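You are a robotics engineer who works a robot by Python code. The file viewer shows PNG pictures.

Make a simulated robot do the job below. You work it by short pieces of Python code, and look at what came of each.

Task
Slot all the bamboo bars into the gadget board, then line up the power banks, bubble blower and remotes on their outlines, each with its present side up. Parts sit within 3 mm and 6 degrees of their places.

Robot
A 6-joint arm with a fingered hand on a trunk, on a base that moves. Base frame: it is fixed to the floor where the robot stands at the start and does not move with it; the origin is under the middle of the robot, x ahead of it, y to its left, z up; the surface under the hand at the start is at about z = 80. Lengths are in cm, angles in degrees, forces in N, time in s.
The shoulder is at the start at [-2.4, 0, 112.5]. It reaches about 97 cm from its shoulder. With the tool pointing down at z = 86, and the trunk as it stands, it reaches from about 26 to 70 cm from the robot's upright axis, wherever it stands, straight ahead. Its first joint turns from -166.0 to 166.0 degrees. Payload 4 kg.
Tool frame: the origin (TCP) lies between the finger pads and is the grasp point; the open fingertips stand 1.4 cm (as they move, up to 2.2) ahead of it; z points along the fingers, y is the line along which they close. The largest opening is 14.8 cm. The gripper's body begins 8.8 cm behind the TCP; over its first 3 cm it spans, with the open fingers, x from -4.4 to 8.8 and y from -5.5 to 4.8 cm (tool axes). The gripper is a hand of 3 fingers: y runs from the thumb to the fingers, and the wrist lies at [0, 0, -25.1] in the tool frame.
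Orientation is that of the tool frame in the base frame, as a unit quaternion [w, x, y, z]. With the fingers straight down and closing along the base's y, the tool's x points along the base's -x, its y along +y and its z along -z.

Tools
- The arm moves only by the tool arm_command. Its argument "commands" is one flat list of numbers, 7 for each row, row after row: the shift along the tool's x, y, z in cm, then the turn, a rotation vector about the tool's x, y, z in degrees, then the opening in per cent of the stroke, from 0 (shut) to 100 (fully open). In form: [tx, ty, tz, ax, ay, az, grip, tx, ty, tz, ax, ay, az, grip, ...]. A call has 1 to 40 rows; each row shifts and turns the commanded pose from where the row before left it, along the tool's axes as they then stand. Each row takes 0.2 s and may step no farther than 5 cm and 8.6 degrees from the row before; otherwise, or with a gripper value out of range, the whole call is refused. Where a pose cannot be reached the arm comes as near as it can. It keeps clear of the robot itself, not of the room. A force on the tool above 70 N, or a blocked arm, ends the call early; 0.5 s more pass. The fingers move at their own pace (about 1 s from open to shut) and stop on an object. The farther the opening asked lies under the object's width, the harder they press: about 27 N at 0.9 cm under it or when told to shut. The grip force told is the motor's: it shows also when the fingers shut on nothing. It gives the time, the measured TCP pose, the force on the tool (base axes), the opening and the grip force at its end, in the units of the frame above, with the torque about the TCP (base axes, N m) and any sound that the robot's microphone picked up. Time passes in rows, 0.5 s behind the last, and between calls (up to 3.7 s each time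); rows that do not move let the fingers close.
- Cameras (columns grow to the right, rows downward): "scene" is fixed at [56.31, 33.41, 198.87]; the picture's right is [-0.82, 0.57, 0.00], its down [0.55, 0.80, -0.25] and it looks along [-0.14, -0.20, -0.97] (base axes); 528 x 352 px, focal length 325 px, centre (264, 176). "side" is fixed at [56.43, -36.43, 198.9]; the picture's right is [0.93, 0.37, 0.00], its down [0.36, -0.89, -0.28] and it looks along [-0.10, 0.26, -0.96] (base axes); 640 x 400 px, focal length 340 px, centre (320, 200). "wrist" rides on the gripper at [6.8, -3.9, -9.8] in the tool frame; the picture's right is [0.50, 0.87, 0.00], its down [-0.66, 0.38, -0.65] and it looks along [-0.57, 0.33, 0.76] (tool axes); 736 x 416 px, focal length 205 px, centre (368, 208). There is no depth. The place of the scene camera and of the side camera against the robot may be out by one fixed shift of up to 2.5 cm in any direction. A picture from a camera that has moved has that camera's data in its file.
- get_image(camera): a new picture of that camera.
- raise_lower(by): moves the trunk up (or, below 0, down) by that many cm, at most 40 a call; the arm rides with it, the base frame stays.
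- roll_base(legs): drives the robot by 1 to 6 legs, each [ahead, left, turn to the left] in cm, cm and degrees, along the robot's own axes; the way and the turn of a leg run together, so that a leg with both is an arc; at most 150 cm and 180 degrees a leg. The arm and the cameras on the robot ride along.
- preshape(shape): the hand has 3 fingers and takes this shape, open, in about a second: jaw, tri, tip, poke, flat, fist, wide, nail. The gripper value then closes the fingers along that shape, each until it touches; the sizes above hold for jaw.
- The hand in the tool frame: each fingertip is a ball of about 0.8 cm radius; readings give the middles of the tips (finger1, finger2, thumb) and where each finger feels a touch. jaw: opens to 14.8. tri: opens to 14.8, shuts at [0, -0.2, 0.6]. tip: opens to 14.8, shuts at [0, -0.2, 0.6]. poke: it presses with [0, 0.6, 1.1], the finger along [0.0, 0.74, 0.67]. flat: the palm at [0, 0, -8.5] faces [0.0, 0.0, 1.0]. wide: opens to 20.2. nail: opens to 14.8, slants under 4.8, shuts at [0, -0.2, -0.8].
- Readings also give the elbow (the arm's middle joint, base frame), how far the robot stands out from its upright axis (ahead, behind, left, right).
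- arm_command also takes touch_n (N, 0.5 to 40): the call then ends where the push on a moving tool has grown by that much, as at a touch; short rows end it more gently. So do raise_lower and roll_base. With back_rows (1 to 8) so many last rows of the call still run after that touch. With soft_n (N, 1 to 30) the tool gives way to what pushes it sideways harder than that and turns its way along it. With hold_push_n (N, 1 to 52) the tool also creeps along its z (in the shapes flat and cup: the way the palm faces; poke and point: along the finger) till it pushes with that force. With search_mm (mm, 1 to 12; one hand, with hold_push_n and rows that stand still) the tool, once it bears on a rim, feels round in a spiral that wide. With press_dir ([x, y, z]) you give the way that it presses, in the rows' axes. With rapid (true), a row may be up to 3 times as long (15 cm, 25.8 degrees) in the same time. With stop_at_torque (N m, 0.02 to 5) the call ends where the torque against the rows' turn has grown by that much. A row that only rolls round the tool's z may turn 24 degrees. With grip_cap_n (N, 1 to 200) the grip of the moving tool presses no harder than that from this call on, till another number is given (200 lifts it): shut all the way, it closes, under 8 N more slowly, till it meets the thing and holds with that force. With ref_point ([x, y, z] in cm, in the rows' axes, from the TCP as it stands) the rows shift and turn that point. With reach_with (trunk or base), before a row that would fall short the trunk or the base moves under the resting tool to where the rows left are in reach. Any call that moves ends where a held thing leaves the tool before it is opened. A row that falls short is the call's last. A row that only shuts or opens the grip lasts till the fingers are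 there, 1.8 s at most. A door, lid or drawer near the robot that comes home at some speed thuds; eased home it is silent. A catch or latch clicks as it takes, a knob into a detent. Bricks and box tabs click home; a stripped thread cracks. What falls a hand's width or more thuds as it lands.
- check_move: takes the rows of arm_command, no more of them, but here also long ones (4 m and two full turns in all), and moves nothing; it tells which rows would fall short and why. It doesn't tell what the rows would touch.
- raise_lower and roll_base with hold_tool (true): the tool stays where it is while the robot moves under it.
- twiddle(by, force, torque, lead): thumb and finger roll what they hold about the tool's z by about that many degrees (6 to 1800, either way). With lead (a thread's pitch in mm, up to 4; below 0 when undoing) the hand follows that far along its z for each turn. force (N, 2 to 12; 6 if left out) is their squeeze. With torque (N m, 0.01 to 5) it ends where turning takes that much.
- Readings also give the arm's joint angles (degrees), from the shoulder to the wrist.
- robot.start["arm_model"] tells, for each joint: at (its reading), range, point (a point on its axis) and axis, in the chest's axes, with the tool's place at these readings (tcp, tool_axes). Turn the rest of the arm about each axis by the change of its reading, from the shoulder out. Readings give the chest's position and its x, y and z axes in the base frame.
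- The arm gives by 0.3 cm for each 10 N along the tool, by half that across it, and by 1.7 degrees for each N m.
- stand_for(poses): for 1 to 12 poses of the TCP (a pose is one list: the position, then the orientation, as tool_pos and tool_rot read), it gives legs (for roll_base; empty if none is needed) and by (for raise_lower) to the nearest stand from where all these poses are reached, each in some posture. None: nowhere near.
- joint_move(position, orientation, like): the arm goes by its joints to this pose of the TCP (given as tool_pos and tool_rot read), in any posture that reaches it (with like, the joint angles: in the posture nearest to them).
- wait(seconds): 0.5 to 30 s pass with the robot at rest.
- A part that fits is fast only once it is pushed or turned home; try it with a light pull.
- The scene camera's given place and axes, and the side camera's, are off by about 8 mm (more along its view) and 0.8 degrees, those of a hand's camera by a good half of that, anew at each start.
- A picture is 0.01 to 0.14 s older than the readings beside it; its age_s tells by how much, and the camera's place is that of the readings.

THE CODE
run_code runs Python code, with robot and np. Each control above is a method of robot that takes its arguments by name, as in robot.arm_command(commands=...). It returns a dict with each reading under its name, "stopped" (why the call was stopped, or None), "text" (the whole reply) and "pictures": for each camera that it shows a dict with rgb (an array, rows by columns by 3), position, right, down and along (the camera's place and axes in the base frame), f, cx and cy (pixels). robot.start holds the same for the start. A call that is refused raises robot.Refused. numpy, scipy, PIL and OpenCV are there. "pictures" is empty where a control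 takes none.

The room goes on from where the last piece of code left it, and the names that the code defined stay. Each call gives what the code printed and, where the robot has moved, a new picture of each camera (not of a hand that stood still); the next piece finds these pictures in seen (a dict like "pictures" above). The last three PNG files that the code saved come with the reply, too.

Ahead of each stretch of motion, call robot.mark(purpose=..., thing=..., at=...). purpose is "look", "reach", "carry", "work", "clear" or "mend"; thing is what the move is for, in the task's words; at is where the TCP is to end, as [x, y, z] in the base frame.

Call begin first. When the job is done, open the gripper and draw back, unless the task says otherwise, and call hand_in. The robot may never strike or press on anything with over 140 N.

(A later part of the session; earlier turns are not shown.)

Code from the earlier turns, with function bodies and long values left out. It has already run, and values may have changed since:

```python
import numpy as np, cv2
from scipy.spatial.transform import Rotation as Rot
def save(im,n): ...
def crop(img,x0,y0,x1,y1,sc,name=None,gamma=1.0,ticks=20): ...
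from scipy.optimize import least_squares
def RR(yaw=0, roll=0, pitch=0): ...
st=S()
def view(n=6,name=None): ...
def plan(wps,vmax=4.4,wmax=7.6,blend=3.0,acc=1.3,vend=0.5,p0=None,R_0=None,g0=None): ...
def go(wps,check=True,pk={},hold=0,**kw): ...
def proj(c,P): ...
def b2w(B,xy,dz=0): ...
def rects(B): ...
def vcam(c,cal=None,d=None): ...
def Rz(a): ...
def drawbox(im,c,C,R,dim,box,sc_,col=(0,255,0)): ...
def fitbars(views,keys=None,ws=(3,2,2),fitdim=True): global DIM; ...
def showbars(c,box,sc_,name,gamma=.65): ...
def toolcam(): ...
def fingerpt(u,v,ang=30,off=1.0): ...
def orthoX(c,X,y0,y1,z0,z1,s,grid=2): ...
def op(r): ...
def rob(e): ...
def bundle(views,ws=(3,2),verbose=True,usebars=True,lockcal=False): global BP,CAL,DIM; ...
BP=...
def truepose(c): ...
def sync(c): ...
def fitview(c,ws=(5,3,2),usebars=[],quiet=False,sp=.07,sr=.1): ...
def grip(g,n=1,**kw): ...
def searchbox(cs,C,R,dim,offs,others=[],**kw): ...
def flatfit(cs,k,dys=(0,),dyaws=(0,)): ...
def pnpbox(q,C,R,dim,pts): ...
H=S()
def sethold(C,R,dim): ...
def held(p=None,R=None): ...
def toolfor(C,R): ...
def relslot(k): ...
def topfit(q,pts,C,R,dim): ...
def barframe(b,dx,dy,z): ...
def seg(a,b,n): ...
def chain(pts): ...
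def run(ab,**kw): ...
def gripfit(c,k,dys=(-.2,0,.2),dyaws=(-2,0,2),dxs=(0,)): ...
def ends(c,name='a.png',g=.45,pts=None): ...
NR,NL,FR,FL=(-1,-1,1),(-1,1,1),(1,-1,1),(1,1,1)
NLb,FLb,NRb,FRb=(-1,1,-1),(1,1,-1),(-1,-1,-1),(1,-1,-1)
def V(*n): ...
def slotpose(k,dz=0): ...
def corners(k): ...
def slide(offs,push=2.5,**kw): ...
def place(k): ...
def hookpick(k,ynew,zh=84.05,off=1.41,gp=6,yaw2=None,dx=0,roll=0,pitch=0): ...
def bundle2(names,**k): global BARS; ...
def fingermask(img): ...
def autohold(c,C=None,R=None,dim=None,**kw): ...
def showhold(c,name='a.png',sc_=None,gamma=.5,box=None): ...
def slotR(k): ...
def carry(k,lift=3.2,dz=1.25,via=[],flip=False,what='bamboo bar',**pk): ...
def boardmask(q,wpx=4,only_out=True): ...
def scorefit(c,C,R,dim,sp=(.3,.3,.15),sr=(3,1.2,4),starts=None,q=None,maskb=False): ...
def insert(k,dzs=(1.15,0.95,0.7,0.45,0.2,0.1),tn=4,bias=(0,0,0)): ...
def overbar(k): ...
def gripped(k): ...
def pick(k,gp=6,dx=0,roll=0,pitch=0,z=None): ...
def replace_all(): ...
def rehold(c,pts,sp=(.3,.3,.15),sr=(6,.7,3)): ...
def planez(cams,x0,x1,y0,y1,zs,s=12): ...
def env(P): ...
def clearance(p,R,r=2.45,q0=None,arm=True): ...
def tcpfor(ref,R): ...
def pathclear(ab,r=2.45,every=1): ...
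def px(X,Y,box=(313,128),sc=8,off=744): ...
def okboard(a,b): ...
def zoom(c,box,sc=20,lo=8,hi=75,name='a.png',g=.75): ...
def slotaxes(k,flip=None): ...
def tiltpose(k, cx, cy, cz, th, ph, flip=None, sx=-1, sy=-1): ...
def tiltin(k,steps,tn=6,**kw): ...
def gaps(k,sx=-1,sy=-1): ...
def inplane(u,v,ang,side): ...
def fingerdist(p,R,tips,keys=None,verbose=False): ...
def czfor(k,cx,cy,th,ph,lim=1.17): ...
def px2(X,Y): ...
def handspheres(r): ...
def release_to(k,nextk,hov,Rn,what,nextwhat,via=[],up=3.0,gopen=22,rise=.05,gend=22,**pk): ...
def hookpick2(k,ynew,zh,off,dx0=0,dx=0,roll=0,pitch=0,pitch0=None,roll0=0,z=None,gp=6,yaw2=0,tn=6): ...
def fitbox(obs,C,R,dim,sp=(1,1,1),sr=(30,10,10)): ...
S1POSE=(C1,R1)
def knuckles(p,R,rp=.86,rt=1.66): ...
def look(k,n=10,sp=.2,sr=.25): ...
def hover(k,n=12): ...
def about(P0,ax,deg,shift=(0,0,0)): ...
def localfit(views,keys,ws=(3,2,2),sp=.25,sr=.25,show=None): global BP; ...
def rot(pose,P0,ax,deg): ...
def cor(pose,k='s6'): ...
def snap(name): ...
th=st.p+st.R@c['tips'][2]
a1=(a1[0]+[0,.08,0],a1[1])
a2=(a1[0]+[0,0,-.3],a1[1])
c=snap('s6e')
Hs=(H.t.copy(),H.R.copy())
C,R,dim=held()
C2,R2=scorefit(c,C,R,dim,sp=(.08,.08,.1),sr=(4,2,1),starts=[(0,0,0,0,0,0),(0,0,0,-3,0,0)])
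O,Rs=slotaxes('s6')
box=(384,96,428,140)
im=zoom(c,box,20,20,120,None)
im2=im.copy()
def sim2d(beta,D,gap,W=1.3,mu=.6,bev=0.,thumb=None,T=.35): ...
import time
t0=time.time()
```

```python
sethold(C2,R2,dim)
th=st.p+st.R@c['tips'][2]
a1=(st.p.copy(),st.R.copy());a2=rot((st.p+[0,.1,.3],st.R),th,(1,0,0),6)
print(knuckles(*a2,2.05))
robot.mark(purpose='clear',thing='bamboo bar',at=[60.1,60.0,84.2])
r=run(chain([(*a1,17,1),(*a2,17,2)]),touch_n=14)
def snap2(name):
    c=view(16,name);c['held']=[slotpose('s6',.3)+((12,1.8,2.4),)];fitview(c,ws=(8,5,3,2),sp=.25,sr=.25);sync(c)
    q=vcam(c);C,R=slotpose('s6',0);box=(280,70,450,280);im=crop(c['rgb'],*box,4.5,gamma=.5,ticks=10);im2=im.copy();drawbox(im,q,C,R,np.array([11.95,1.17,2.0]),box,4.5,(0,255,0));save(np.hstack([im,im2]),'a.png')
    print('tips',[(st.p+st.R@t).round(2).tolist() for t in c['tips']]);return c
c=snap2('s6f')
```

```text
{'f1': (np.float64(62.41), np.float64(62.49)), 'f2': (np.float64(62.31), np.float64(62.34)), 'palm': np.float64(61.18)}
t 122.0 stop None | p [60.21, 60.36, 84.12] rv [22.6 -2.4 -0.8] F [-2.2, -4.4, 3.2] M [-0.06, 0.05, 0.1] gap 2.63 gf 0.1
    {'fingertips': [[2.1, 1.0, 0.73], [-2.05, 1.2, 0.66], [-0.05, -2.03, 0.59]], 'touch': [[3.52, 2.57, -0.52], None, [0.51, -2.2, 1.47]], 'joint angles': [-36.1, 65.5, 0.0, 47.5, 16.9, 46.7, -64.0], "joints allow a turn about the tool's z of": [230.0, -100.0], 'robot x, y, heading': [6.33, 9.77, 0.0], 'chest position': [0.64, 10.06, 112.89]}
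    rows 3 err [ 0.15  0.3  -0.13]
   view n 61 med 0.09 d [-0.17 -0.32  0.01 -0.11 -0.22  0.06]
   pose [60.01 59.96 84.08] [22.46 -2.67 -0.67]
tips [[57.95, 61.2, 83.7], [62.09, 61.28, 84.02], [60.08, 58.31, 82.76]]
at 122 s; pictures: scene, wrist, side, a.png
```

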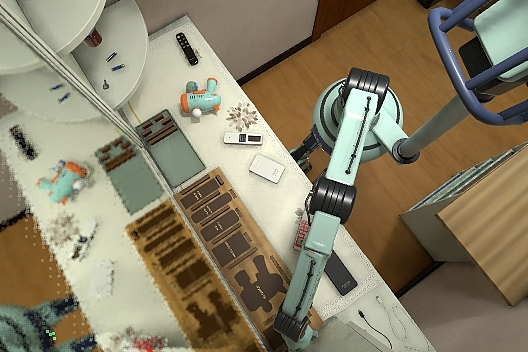

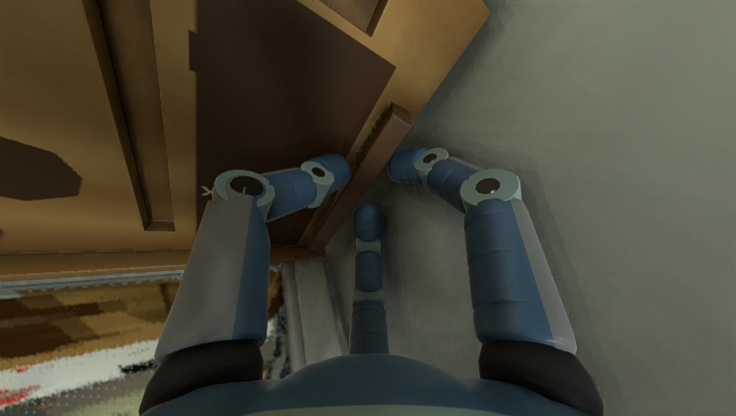

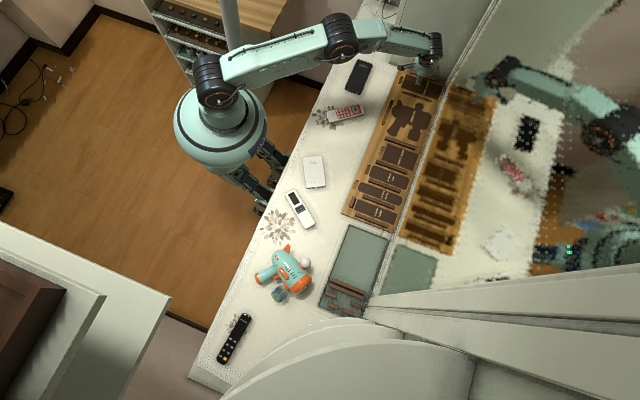

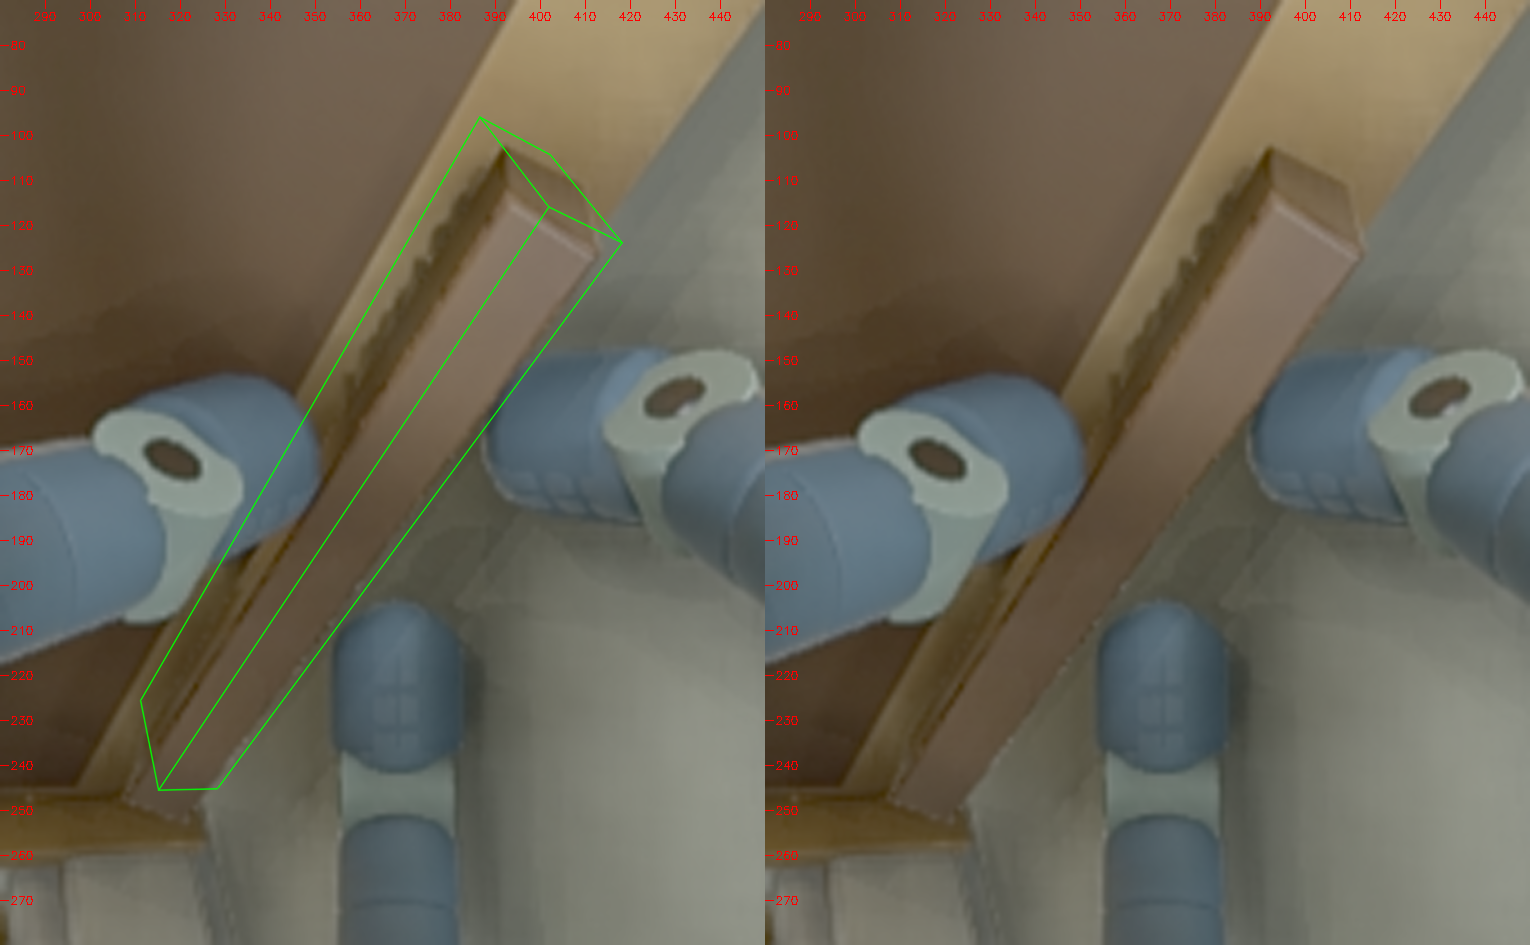

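```python
q=vcam(c);O,Rs=slotaxes('s6',False)
Rb=Rot.from_euler('x',18,degrees=True).as_matrix();Cb=O+[0,-.65+.45*.325,-.45]-Rb@[0,-.6,-1]
C3,R3=scorefit(c,Cb,Rb,np.array([11.95,1.17,2.0]),sp=(.05,.05,.15),sr=(4,1,.3),starts=[(0,0,0,0,0,0),(0,0,.1,3,0,0),(0,0,-.1,-3,0,0)])
print(Rot.from_matrix(R3).as_rotvec(degrees=True).round(1),[(C3+R3@(np.array(u)*[6,.6,1.])-O).round(2).tolist() for u in (NRb,NLb,FRb,FLb)])
ims=[]
for box in((380,92,424,136),(296,222,340,266)):
    im=zoom(c,box,18,15,120,None);drawbox(im,q,C3,R3,np.array([11.95,1.17,2.0]),box,18,(0,255,255));ims.append(im)
save(np.hstack(ims),'a.png')
```

```text
scorefit [ 0.03 -0.04  0.07  6.03 -0.21 -0.  ] score 0.571
[24.  -0.2 -0. ] [[-5.97, -0.44, -0.44], [-5.97, 0.66, 0.05], [6.03, -0.45, -0.4], [6.03, 0.64, 0.09]]
at 122 s; pictures: a.png
```

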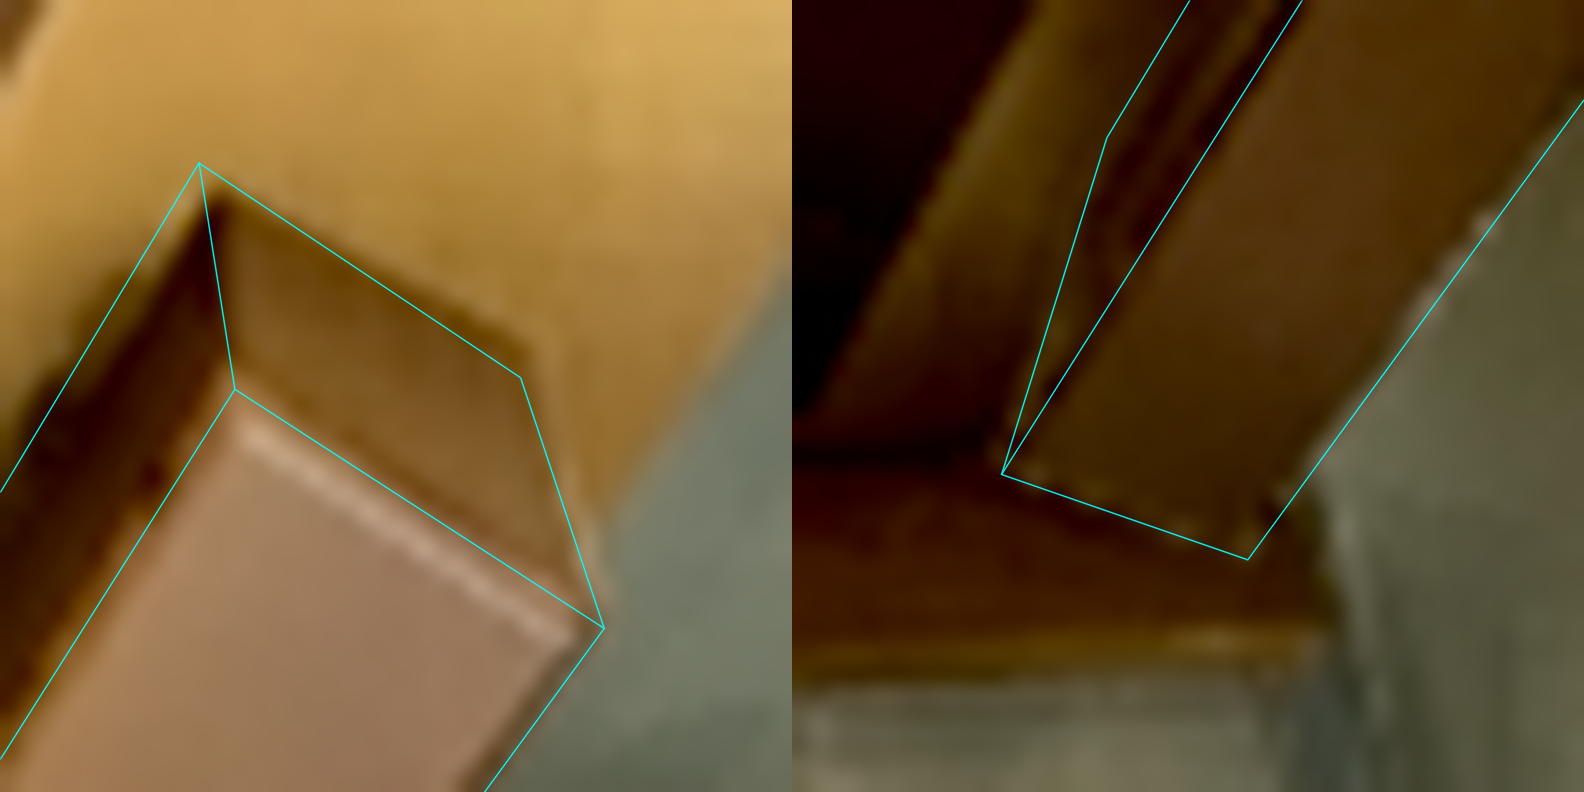

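```python
import math
def simpush(eps,W,mu,muf,path,rotdeg=10,T=.5,Rf=.95,zc=1.05):
    w,h=1.2,2.0;b=math.acos(w/(W+eps));D=w*math.sin(b);I=(w*w+h*h)/12;g=981.;dt=2e-5;k=2e6;cd=1200.;kt=1e6
    loc=[(-w/2,-h/2),(w/2,-h/2),(w/2,h/2),(-w/2,h/2)];c_,s_=math.cos(b),math.sin(b)
    x=D*math.tan(b)-(c_*-w/2-s_*-h/2);y=-D-(s_*-w/2+c_*-h/2)+.001;vx=vy=om=0.
    t0x=-zc*math.tan(b)-(Rf+.01)/math.cos(b);t0y=zc;spr={};n=int(T/dt);pts=np.array([(0,0)]+list(path),float);seg_=len(path)
    for it in range(n+5000):
        u=min(it/n,1)*seg_;i=min(int(u),seg_-1);f=u-i;mv=it<n
        tx=t0x+pts[i,0]+(pts[i+1,0]-pts[i,0])*f;ty=t0y+pts[i,1]+(pts[i+1,1]-pts[i,1])*f
        tvx=(pts[i+1,0]-pts[i,0])*seg_/T*mv;tvy=(pts[i+1,1]-pts[i,1])*seg_/T*mv;tom=math.radians(rotdeg)/T*mv
        c_,s_=math.cos(b),math.sin(b);Fx=0;Fy=-g;M=0;cs=[]
        for j,(a,e) in enumerate(loc):
            px_,py=x+c_*a-s_*e,y+s_*a+c_*e
            if py<-.8: cs.append(((j,0),px_,py,0,1,-.8-py,mu,0,0))
            if py<0:
                if px_<0: cs.append(((j,1),px_,py,1,0,-px_,mu,0,0) if -px_<-py else((j,2),px_,py,0,1,-py,mu,0,0))
                if px_>W: cs.append(((j,3),px_,py,-1,0,px_-W,mu,0,0) if px_-W<-py else((j,4),px_,py,0,1,-py,mu,0,0))
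        for j,px_ in enumerate((0,W)):
            a=c_*(px_-x)+s_*(0-y);e=-s_*(px_-x)+c_*(0-y);da=abs(a)-w/2;de=abs(e)-h/2
            if da<0 and de<0:
                nx,ny=((math.copysign(1,a),0) if da>de else(0,math.copysign(1,e)));cs.append(((j,5,nx),px_,0,-(c_*nx-s_*ny),-(s_*nx+c_*ny),-max(da,de),mu,0,0))
        a=c_*(tx-x)+s_*(ty-y);e=-s_*(tx-x)+c_*(ty-y);a2=max(-w/2,min(w/2,a));e2=max(-h/2,min(h/2,e));dd=math.hypot(a-a2,e-e2)
        if dd<Rf:
            px_,py=x+c_*a2-s_*e2,y+s_*a2+c_*e2;cs.append(('t',px_,py,(px_-tx)/dd,(py-ty)/dd,Rf-dd,muf,tvx-tom*(py-ty),tvy+tom*(px_-tx)))
        ns={}
        for key,px_,py,nx,ny,pen,m_,ox,oy in cs:
            rx,ry=px_-x,py-y;ux,uy=vx-om*ry-ox,vy+om*rx-oy;fn=max(0,k*pen-cd*(ux*nx+uy*ny));vt=-ux*ny+uy*nx
            sp=spr.get(key,0)+vt*dt;ft=-kt*sp-cd*.5*vt
            if abs(ft)>m_*fn: ft=math.copysign(m_*fn,ft);sp=-ft/kt
            ns[key]=sp;fx,fy=fn*nx-ft*ny,fn*ny+ft*nx;Fx+=fx;Fy+=fy;M+=rx*fy-ry*fx
        spr=ns;vx+=Fx*dt;vy+=Fy*dt;om+=M/I*dt;x+=vx*dt;y+=vy*dt;b+=om*dt
    c_,s_=math.cos(b),math.sin(b)
    return (round(math.degrees(b)),round(x+c_*w/2+s_*h/2-W,3),round(y+s_*w/2-c_*h/2,2))
t0=time.time()
for nm,path,rd in(('flat',[(.45,0)],0),('45',[(.35,.35)],10),('steep',[(.1,.3),(.3,.5)],10),('vsteep',[(.03,.3),(.25,.5)],10)):
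    print(nm,[(eps,mu,simpush(eps,1.32,mu,1.2,path,rd,T=.3)) for eps in(-.005,.01,.03) for mu in(.4,.9)],round(time.time()-t0))
```

```text
flat [(-0.005, 0.4, (0, np.float64(-0.052), np.float64(-0.8))), (-0.005, 0.9, (0, np.float64(-0.043), np.float64(-0.8))), (0.01, 0.4, (24, np.float64(0.308), np.float64(0.13))), (0.01, 0.9, (0, np.float64(-0.043), np.float64(-0.8))), (0.03, 0.4, (0, np.float64(-0.1), np.float64(-0.8))), (0.03, 0.9, (24, np.float64(0.282), np.float64(0.13)))] 1
45 [(-0.005, 0.4, (0, np.float64(-0.052), np.float64(-0.8))), (-0.005, 0.9, (0, np.float64(-0.042), np.float64(-0.8))), (0.01, 0.4, (14, np.float64(0.018), np.float64(0.0))), (0.01, 0.9, (14, np.float64(0.016), np.float64(0.0))), (0.03, 0.4, (16, np.float64(0.042), np.float64(0.01))), (0.03, 0.9, (16, np.float64(0.037), np.float64(0.01)))] 2
steep [(-0.005, 0.4, (0, np.float64(-0.048), np.float64(-0.8))), (-0.005, 0.9, (0, np.float64(-0.036), np.float64(-0.8))), (0.01, 0.4, (14, np.float64(0.018), np.float64(0.0))), (0.01, 0.9, (14, np.float64(0.017), np.float64(0.0))), (0.03, 0.4, (17, np.float64(0.045), np.float64(0.01))), (0.03, 0.9, (17, np.float64(0.034), np.float64(0.01)))] 3
vsteep [(-0.005, 0.4, (0, np.float64(-0.05), np.float64(-0.8))), (-0.005, 0.9, (0, np.float64(-0.037), np.float64(-0.8))), (0.01, 0.4, (16, np.float64(0.022), np.float64(0.01))), (0.01, 0.9, (16, np.float64(0.018), np.float64(0.0))), (0.03, 0.4, (21, np.float64(0.092), np.float64(0.03))), (0.03, 0.9, (19, np.float64(0.048), np.float64(0.01)))] 4
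at 122 s; pictures: none, as the robot has not moved
```

```python
robot.mark(purpose='mend',thing='bamboo bar',at=[60.1,60.1,83.8])
st.p=st.p+[.03,.06,-.09]
R1=RR(0,-19.7,1.5);p1=np.array([60.05,59.93,83.91])
print((p1+R1@[0,-1.66,.55]).round(2),(p1+R1@[.7,.8,.4]).round(2))
pm=np.array([60.05,59.97,84.08]);Rm=RR(0,-21.8,2)
r=run(chain([(pm,Rm,6,1),(p1,R1,6,1),(None,None,6,2)]),touch_n=10,grip_cap_n=3)
def snap3(name,be=20,D=.45):
    c=view(16,name);c['held']=[slotpose('s6',.3)+((12,1.8,2.4),)];fitview(c,ws=(8,5,3,2),sp=.25,sr=.25);sync(c);q=vcam(c);O,Rs=slotaxes('s6',False)
    Rb=Rot.from_euler('x',be,degrees=True).as_matrix();Cb=O+[0,-.65+D*np.tan(np.radians(be)),-D]-Rb@[0,-.6,-1];dm=np.array([11.95,1.17,2.0])
    C3,R3=scorefit(c,Cb,Rb,dm,sp=(.06,.07,.15),sr=(5,1,.4),starts=[(0,0,0,0,0,0),(0,0,.1,3,0,0),(0,0,-.1,-3,0,0),(0,0,.1,-3,0,0)]);sethold(C3,R3,dm)
    print(Rot.from_matrix(R3).as_rotvec(degrees=True).round(1),[(C3+R3@(np.array(u)*[6,.6,1.])-O).round(2).tolist() for u in (NRb,NLb,FRb,FLb)])
    print('tips in bar',[(R3.T@(st.p+st.R@t-C3)).round(2).tolist() for t in c['tips']],'thumb z',(st.p+st.R@c['tips'][2])[2].round(2),knuckles(st.p,st.R,1.1))
    ims=[]
    for s_ in(-1,1):
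        u,v=proj(q,C3+R3@[s_*6,0,0]).astype(int);box=(u-22,v-22,u+22,v+22)
        im=zoom(c,box,12,10,120,None,g=.65);im2=im.copy();drawbox(im,q,C3,R3,dm,box,12,(0,255,255));ims.append(np.vstack([im,im2]))
    save(np.hstack(ims),'a.png');return c
c=snap3('s6g')
```

```text
[60.08 58.55 82.83] [59.35 60.82 83.78]
t 123.0 stop None | p [60.17, 60.38, 83.89] rv [20.  -1.   0.1] F [-0.4, 0.7, 0.8] M [-0.01, 0.01, -0.01] gap 1.84 gf 3.2
    {'mean force': [-0.25, -0.25, 0.88], 'fingertips': [[1.32, 1.03, 0.51], [-1.23, 0.89, 0.53], [0.02, -1.64, 0.51]], 'touch': [[1.34, 0.19, 0.41], [-1.22, 0.16, 0.33], [0.02, -1.1, 0.68]], 'joint angles': [-36.6, 68.2, 0.0, 41.3, 13.8, 52.4, -61.6], "joints allow a turn about the tool's z of": [230.0, -110.0], 'robot x, y, heading': [6.33, 9.77, 0.0], 'chest position': [0.67, 10.12, 112.89]}
    rows 4 err [ 0.12  0.45 -0.02]
   view n 66 med 0.06 d [-0.11 -0.31 -0.08 -0.02 -0.11 -0.03]
   pose [59.99 60.08 83.85] [19.95 -1.26  0.2 ]
   scorefit [ 0.01  0.11 -0.01 -2.04  0.4  -0.13] score 0.644
[18.   0.4 -0.1] [[-6.0, -0.42, -0.37], [-6.0, 0.73, -0.0], [6.0, -0.41, -0.46], [6.0, 0.73, -0.09]]
tips in bar [[-2.82, 1.43, 0.9], [-0.26, 1.31, 0.95], [-1.49, -1.23, 0.84]] thumb z 82.81 {'f1': (np.float64(62.21), np.float64(62.35)), 'f2': (np.float64(62.2), np.float64(62.35)), 'palm': np.float64(61.59)}
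at 123 s; pictures: scene, wrist, side, a.png
```

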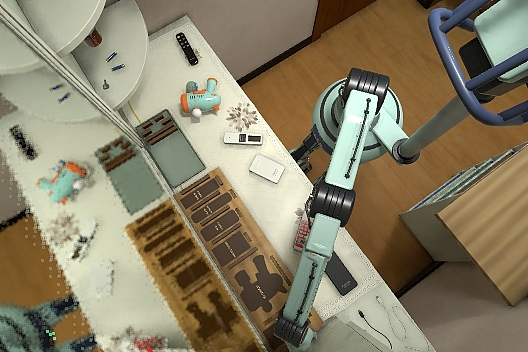

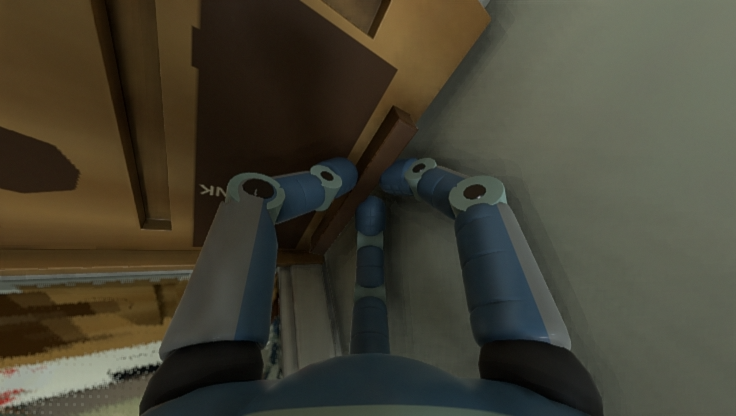

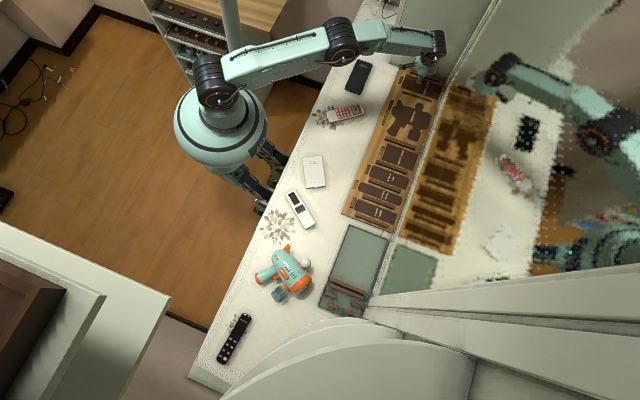

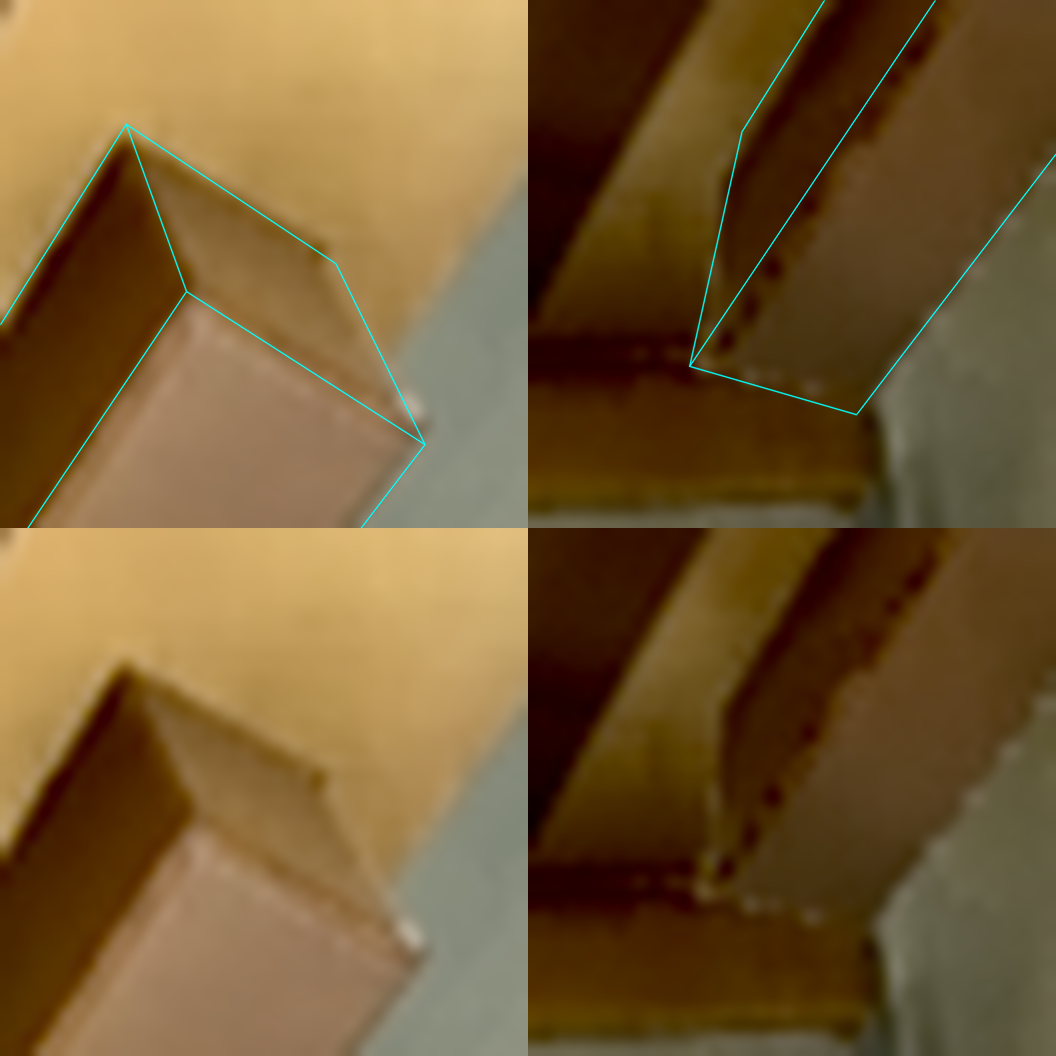

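```python
c=view(30,'s6h');c['held']=[slotpose('s6',.3)+((12,1.8,2.4),)];fitview(c,ws=(5,3,2),sp=.25,sr=.25);sync(c);q=vcam(c)
ims=[]
x0,x1,y0,y1=rects(BP)['s6'];P=np.array([b2w(BP,p) for p in([x0,y0],[x1,y0],[x1,y1],[x0,y1])])
for box in((385,98,425,138),(298,222,338,262)):
    im=zoom(c,box,20,10,125 if box[0]>350 else 90,None,g=.7).copy()
    for a in proj(q,P): cv2.drawMarker(im,tuple(((a-box[:2])*20).astype(int)),(0,255,0),cv2.MARKER_CROSS,14,1)
    ims.append(im)
save(np.hstack(ims),'a.png')
```

```text
view n 66 med 0.06 d [-0.02 -0.16 -0.06  0.02 -0.03 -0.05]
   pose [59.99 60.08 83.85] [19.95 -1.3   0.21]
at 123 s; pictures: a.png
```

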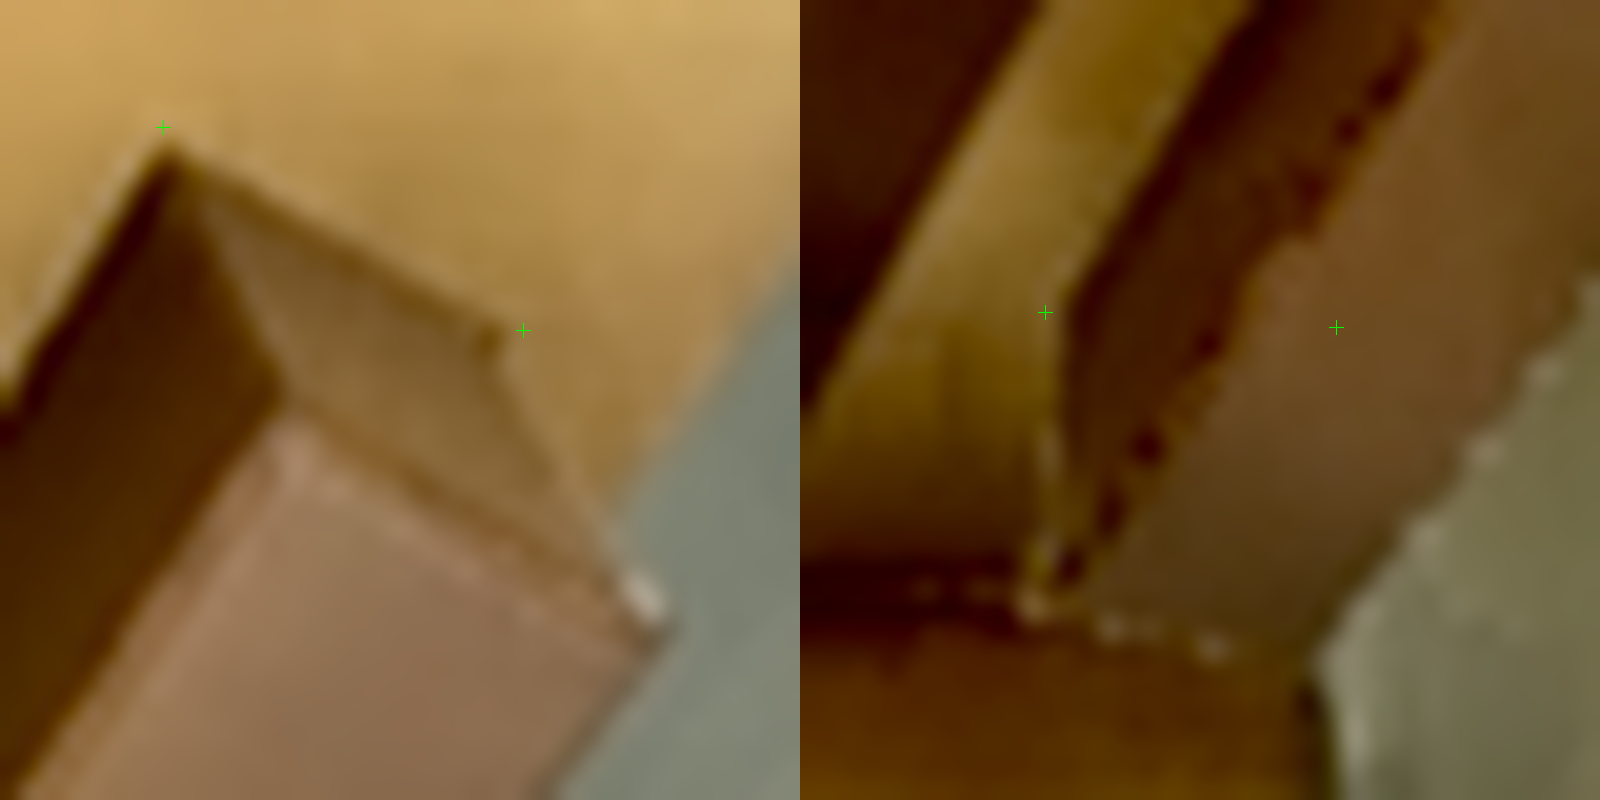

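```python
def fitlines(c,pts,lines,sp=(.1,.15,.15),sr=(8,2,1),dm=(11.97,1.18,2.0)):
    C,R,dim=held();q=vcam(c);dm=np.array(dm)
    def pose(x): return C+R@x[:3],R@Rot.from_rotvec(x[3:],degrees=True).as_matrix()
    def f(x):
        C2,R2=pose(x);P=lambda u:proj(q,C2+R2@(np.array(u)*dm/2));e=[(P(u)-p)/.5 for u,p in pts]
        for a,b,p in lines:
            t=P(b)-P(a);t/=np.linalg.norm(t);d=np.array(p)-P(a);e.append([(d[0]*t[1]-d[1]*t[0])/.3])
        return np.r_[np.concatenate(e),x/np.r_[sp,sr]]
    r=least_squares(f,np.zeros(6));C,R=pose(r.x);sethold(C,R,dim);print('   res',(r.fun[:-6]*.5).round(1))
fitlines(c,[(NR,(399.9,119.25)),(NL,(419.4,129.75)),(FR,(309.5,252.4)),(FL,(323.25,255.4))],[(NR,NRb,(394.5,108.25)),(NL,NLb,(409.9,116.25)),(FR,FRb,(311.1,238))])
relslot('s6');gaps('s6');C,R,_=held();print([(R.T@(st.p+st.R@t-C)).round(2).tolist() for t in c['tips']])
```

```text
res [ 0.1 -0.5 -0.3  0.6  0.   0.2  0.3 -0.  -0.2  0.3 -0.2]
   bar in slot axes [ 0.03 -0.11  0.38] [12.2  0.  -0.2]
   corners (x,y,z in slot; walls at 6.05, .65) [[-5.97, -0.46, -0.51], [-5.96, 0.71, -0.25], [6.03, -0.5, -0.52], [6.04, 0.67, -0.26]]
[[-2.84, 1.31, 1.19], [-0.29, 1.2, 1.21], [-1.51, -1.32, 0.86]]
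at 123 s; pictures: none, as the robot has not moved
```

```python
th=st.p+st.R@[0,-1.95,.57]
a1=(st.p+[0,0,.08],st.R.copy());a2=rot((st.p,st.R),th,(1,0,0),10);a2=(a2[0]+[0,.45,.3],a2[1])
print(th.round(2),knuckles(*a1,1.95),knuckles(*a2,1.95))
robot.mark(purpose='clear',thing='bamboo bar',at=[60.0,60.0,84.4])
r=run(chain([(*a1,15,1),(*a2,15,3)]),touch_n=10)
c=snap2('s6i')
```

```text
[60.02 58.44 82.65] {'f1': (np.float64(62.39), np.float64(62.58)), 'f2': (np.float64(62.39), np.float64(62.58)), 'palm': np.float64(61.59)} {'f1': (np.float64(62.35), np.float64(62.05)), 'f2': (np.float64(62.33), np.float64(62.02)), 'palm': np.float64(60.06)}
t 124.3 stop None | p [60.32, 60.66, 84.6] rv [29.9 -1.3  0. ] F [0.2, 0.1, -0.7] M [-0.01, 0.0, -0.01] gap 2.32 gf 0.0
    {'fingertips': [[1.78, 1.03, 0.57], [-1.74, 0.92, 0.62], [-0.06, -1.95, 0.6]], 'touch': [[3.07, 2.63, -0.41], None, None], 'joint angles': [-34.0, 64.0, 0.0, 52.2, 29.3, 43.2, -76.0], "joints allow a turn about the tool's z of": [240.0, -90.0], 'robot x, y, heading': [6.33, 9.77, 0.0], 'chest position': [0.67, 10.11, 112.89]}
    rows 4 err [0.33 0.36 0.18]
   view n 69 med 0.09 d [-0.17 -0.41 -0.11 -0.01 -0.01 -0.05]
   pose [60.06 60.23 84.45] [29.78 -1.37  0.03]
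tips [[58.29, 61.41, 84.43], [61.81, 61.32, 84.41], [60.15, 58.83, 82.96]]
at 124 s; pictures: scene, wrist, side, a.png
```

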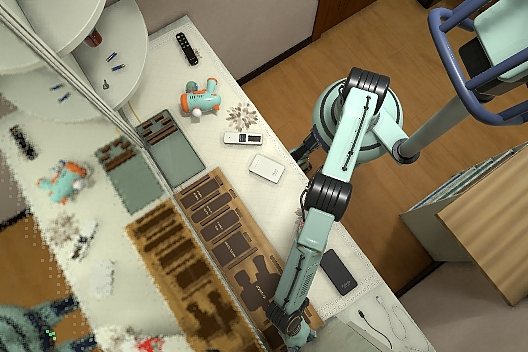

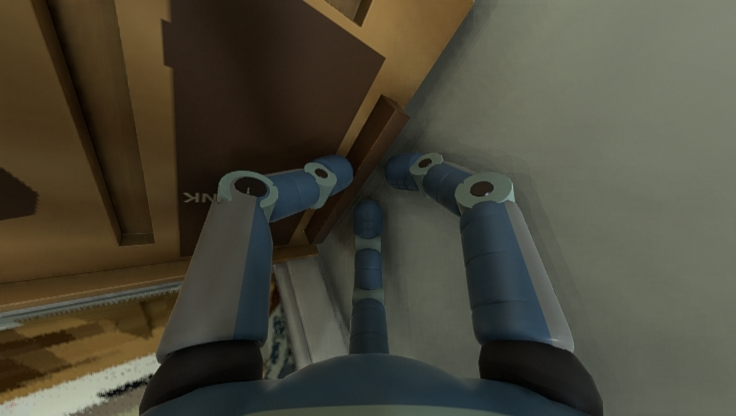

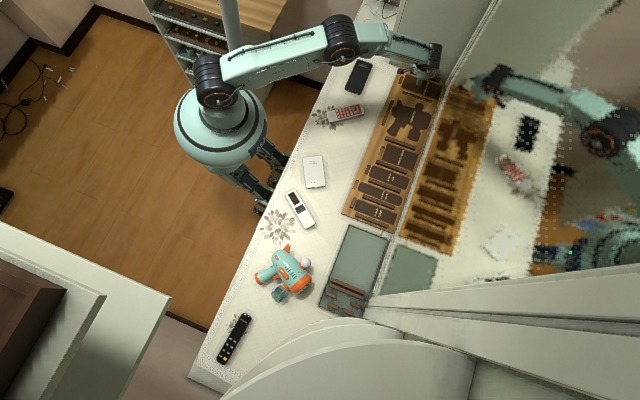

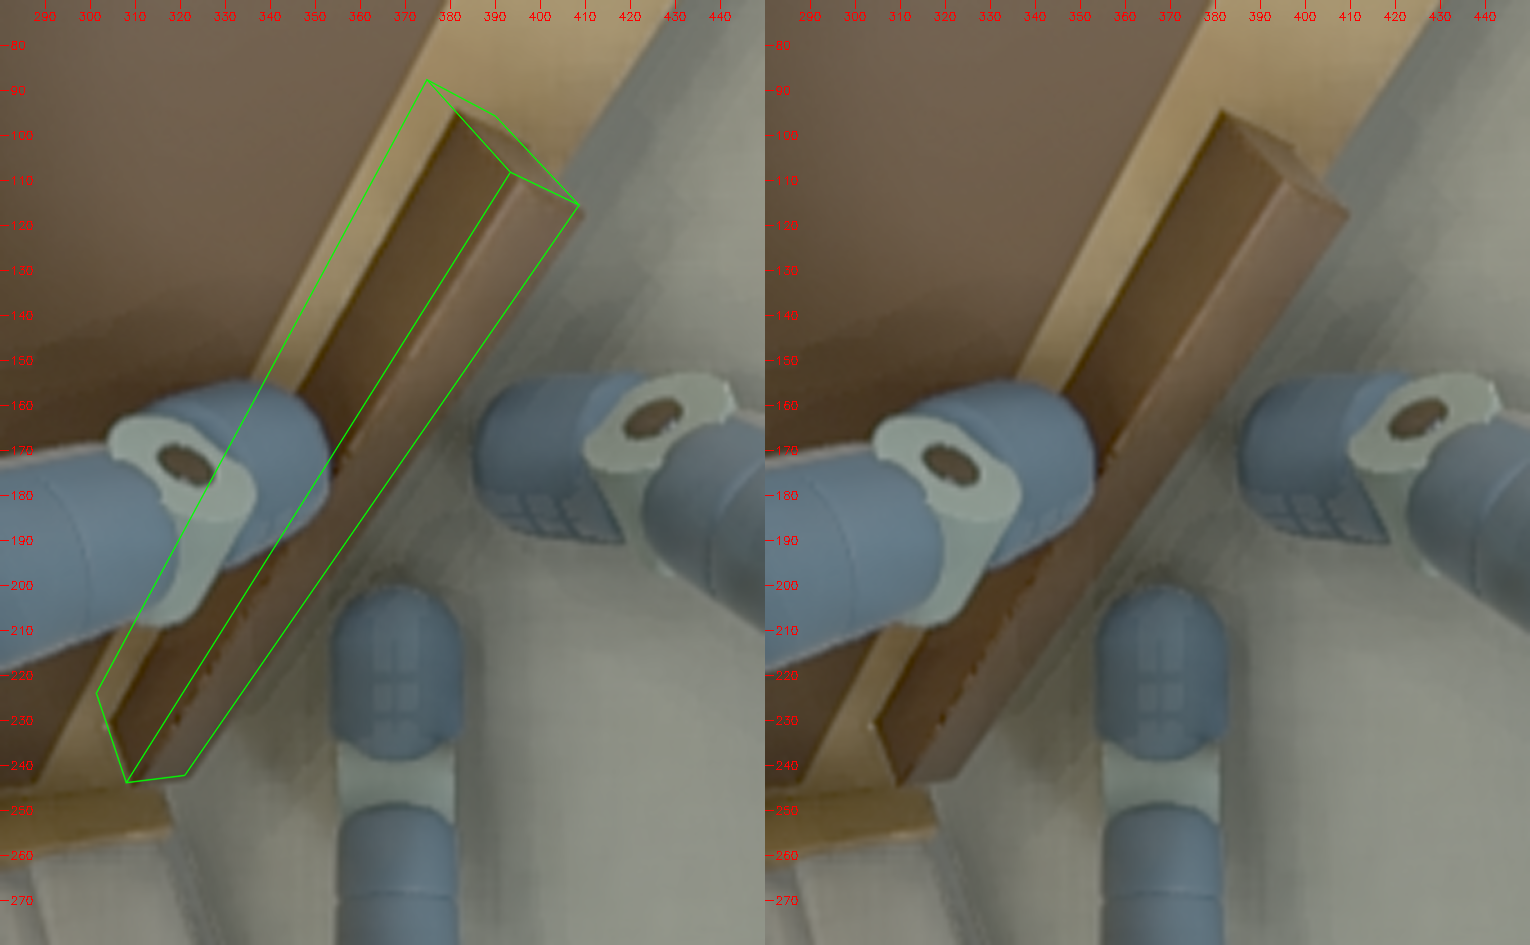

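```python
place('s6')
Rn=RR(0,0,18);hov=np.array([51.05,-.2,84.5])-Rn@[2.1,1.2,.62]
wps=[(st.p+[0,-1.2,2.0],None,15),([59.5,54,87.2],None,18),(hov+[0,4,1.3],Rn,22),(hov,Rn,22)]
print(hov.round(2),pathclear(plan(wps,blend=2.0)))
robot.mark(purpose='mend',thing='short bamboo bar',at=[53.6,-1.4,84.4])
r=go(wps,pk=dict(blend=2.0),hold=1)
c=view(12,'mendS1');c['held']=[];fitview(c,ws=(10,7,4,3,2),sp=.25,sr=.25);sync(c)
C1,R1=S1POSE
Rb=Rz(90)@Rot.from_euler('x',-19.2,degrees=True).as_matrix()
C3,R3=scorefit(c,C1+[-.08,0,-.04],Rb,np.array([3.77,1.18,2.0]),sp=(.05,.1,.1),sr=(4,2,1),starts=[(0,0,0,0,0,0),(0,0,.1,3,0,0),(0,0,-.1,-3,0,0)])
print(C3.round(2),[(C3+R3@(np.array(u)*[1.9,.6,1.])).round(2).tolist() for u in [(-1,1,-1),(-1,-1,-1),(1,1,-1),(1,-1,-1),(-1,1,1),(-1,-1,1)]])
print([(st.p+st.R@t).round(2).tolist() for t in c['tips']])
box=(330,110,440,210);im=crop(c['rgb'],*box,7,gamma=.5);im2=im.copy();drawbox(im,vcam(c),C3,R3,np.array([3.77,1.18,2.0]),box,7,(0,255,0));save(np.hstack([im,im2]),'a.png')
```

```text
[52.86 -1.4  85.74] {'mirror': (5.4, 'hand', 0), 'cabinet': (1.0, 'hand', 0)}
t 128.4 stop None | p [52.91, -1.09, 85.73] rv [  0.  -17.9  -0.2] F [-0.2, 0.4, -0.3] M [0.04, -0.01, -0.01] gap 3.18 gf 0.0
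    {'fingertips': [[2.11, 1.21, 0.63], [-2.0, 1.31, 0.56], [0.07, -2.37, 0.66]], 'joint angles': [15.0, 30.4, 0.0, 119.0, 48.4, 8.7, -151.5], "joints allow a turn about the tool's z of": [330.0, -20.0], 'robot x, y, heading': [6.33, 9.77, 0.0], 'chest position': [0.67, 10.11, 112.89]}
    rows 19 err [ 0.05  0.31 -0.01] [ 0.04  0.05 -0.23]
   view n 132 med 0.08 d [-0.21 -0.33  0.01 -0.05 -0.08  0.02]
   pose [52.75 -1.38 85.78] [-1.00e-02 -1.81e+01 -1.00e-01]
   scorefit [-0.06 -0.13 -0.09 -1.65 -1.49  0.4 ] score 0.596
[53.23 -0.26 82.33] [[53.06, -2.14, 81.15], [54.18, -2.13, 81.57], [53.0, 1.66, 81.23], [54.12, 1.67, 81.66], [52.35, -2.19, 83.01], [53.47, -2.18, 83.44]]
[[50.94, -0.17, 84.53], [54.82, -0.08, 85.87], [52.88, -3.75, 85.13]]
at 128 s; pictures: scene, wrist, side, a.png
```

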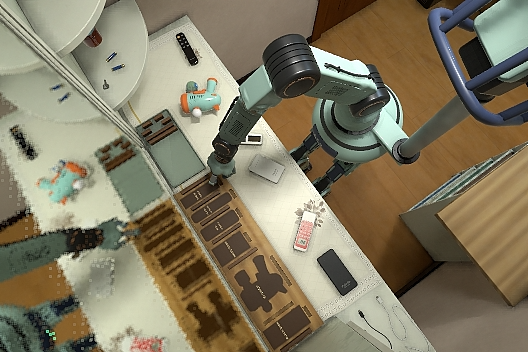

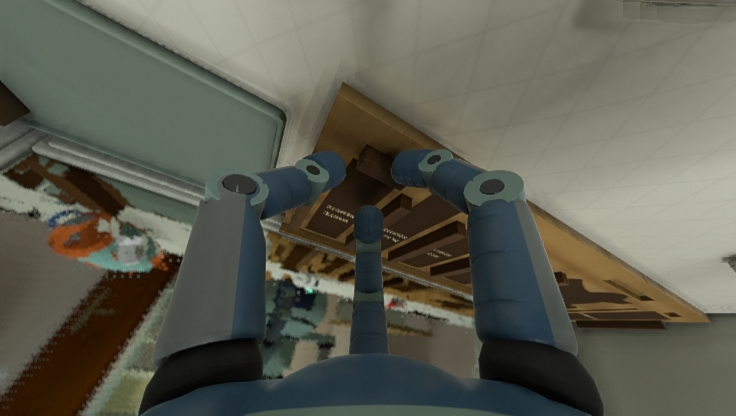

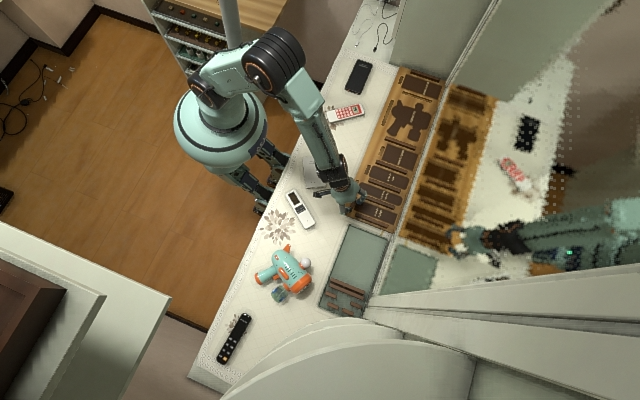

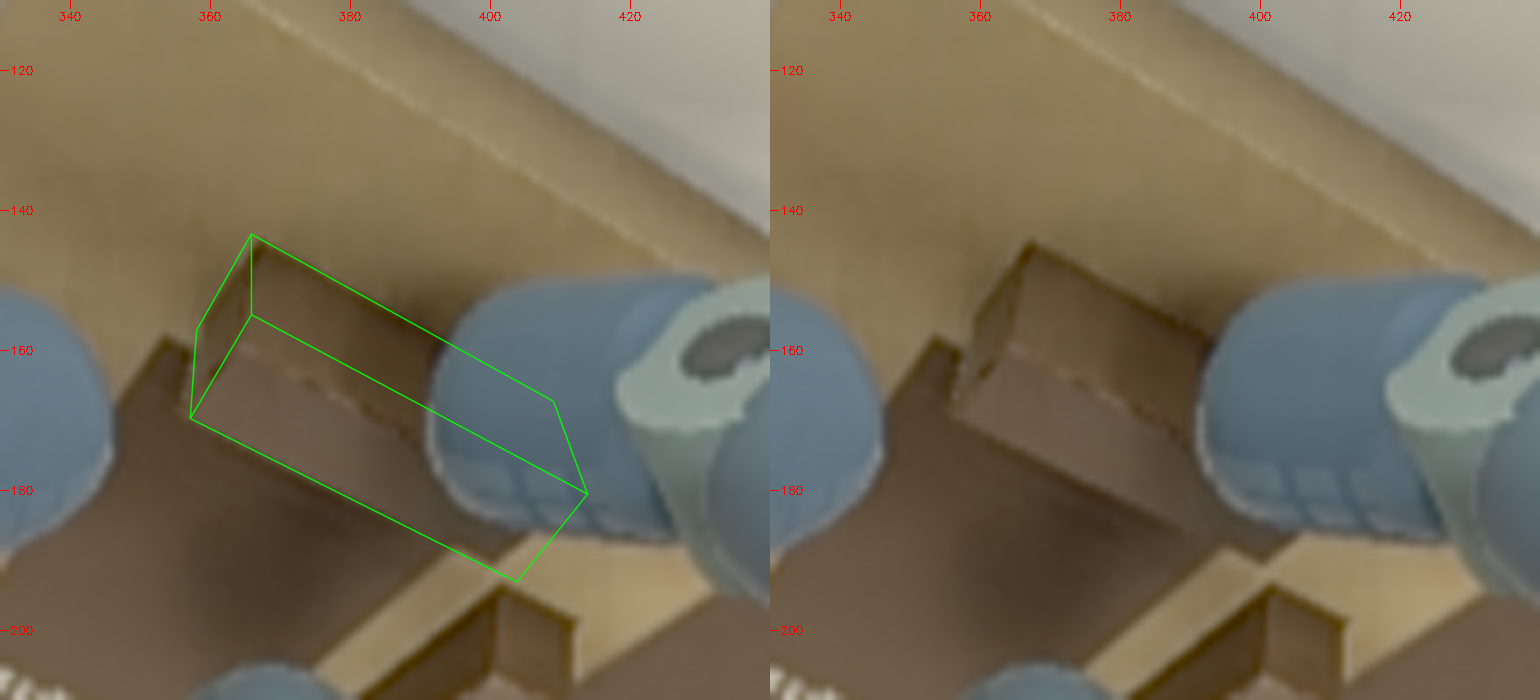

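```python
q=vcam(c);C,R=slotpose('t0',0.05);dm=np.array([3.77,1.18,2.0])
box=(340,130,420,200);im=crop(c['rgb'],*box,9,gamma=.5);im2=im.copy();drawbox(im,q,C,R,dm,box,9,(0,255,0));drawbox(im2,q,S1POSE[0]+[-.1,0,0],S1POSE[1],dm,box,9,(255,255,0));save(np.hstack([im,im2]),'a.png')
C3,R3=scorefit(c,C,R,dm,sp=(.05,.08,.3),sr=(6,3,1),starts=[(0,0,0,0,0,0),(0,0,.3,0,0,0)]);print((C3-slotpose('t0')[0]).round(2))
```

```text
scorefit [ -0.    -0.06   0.26 -18.16  -1.29   0.53] score 0.577
[ 0.06 -0.    0.31]
at 128 s; pictures: a.png
```

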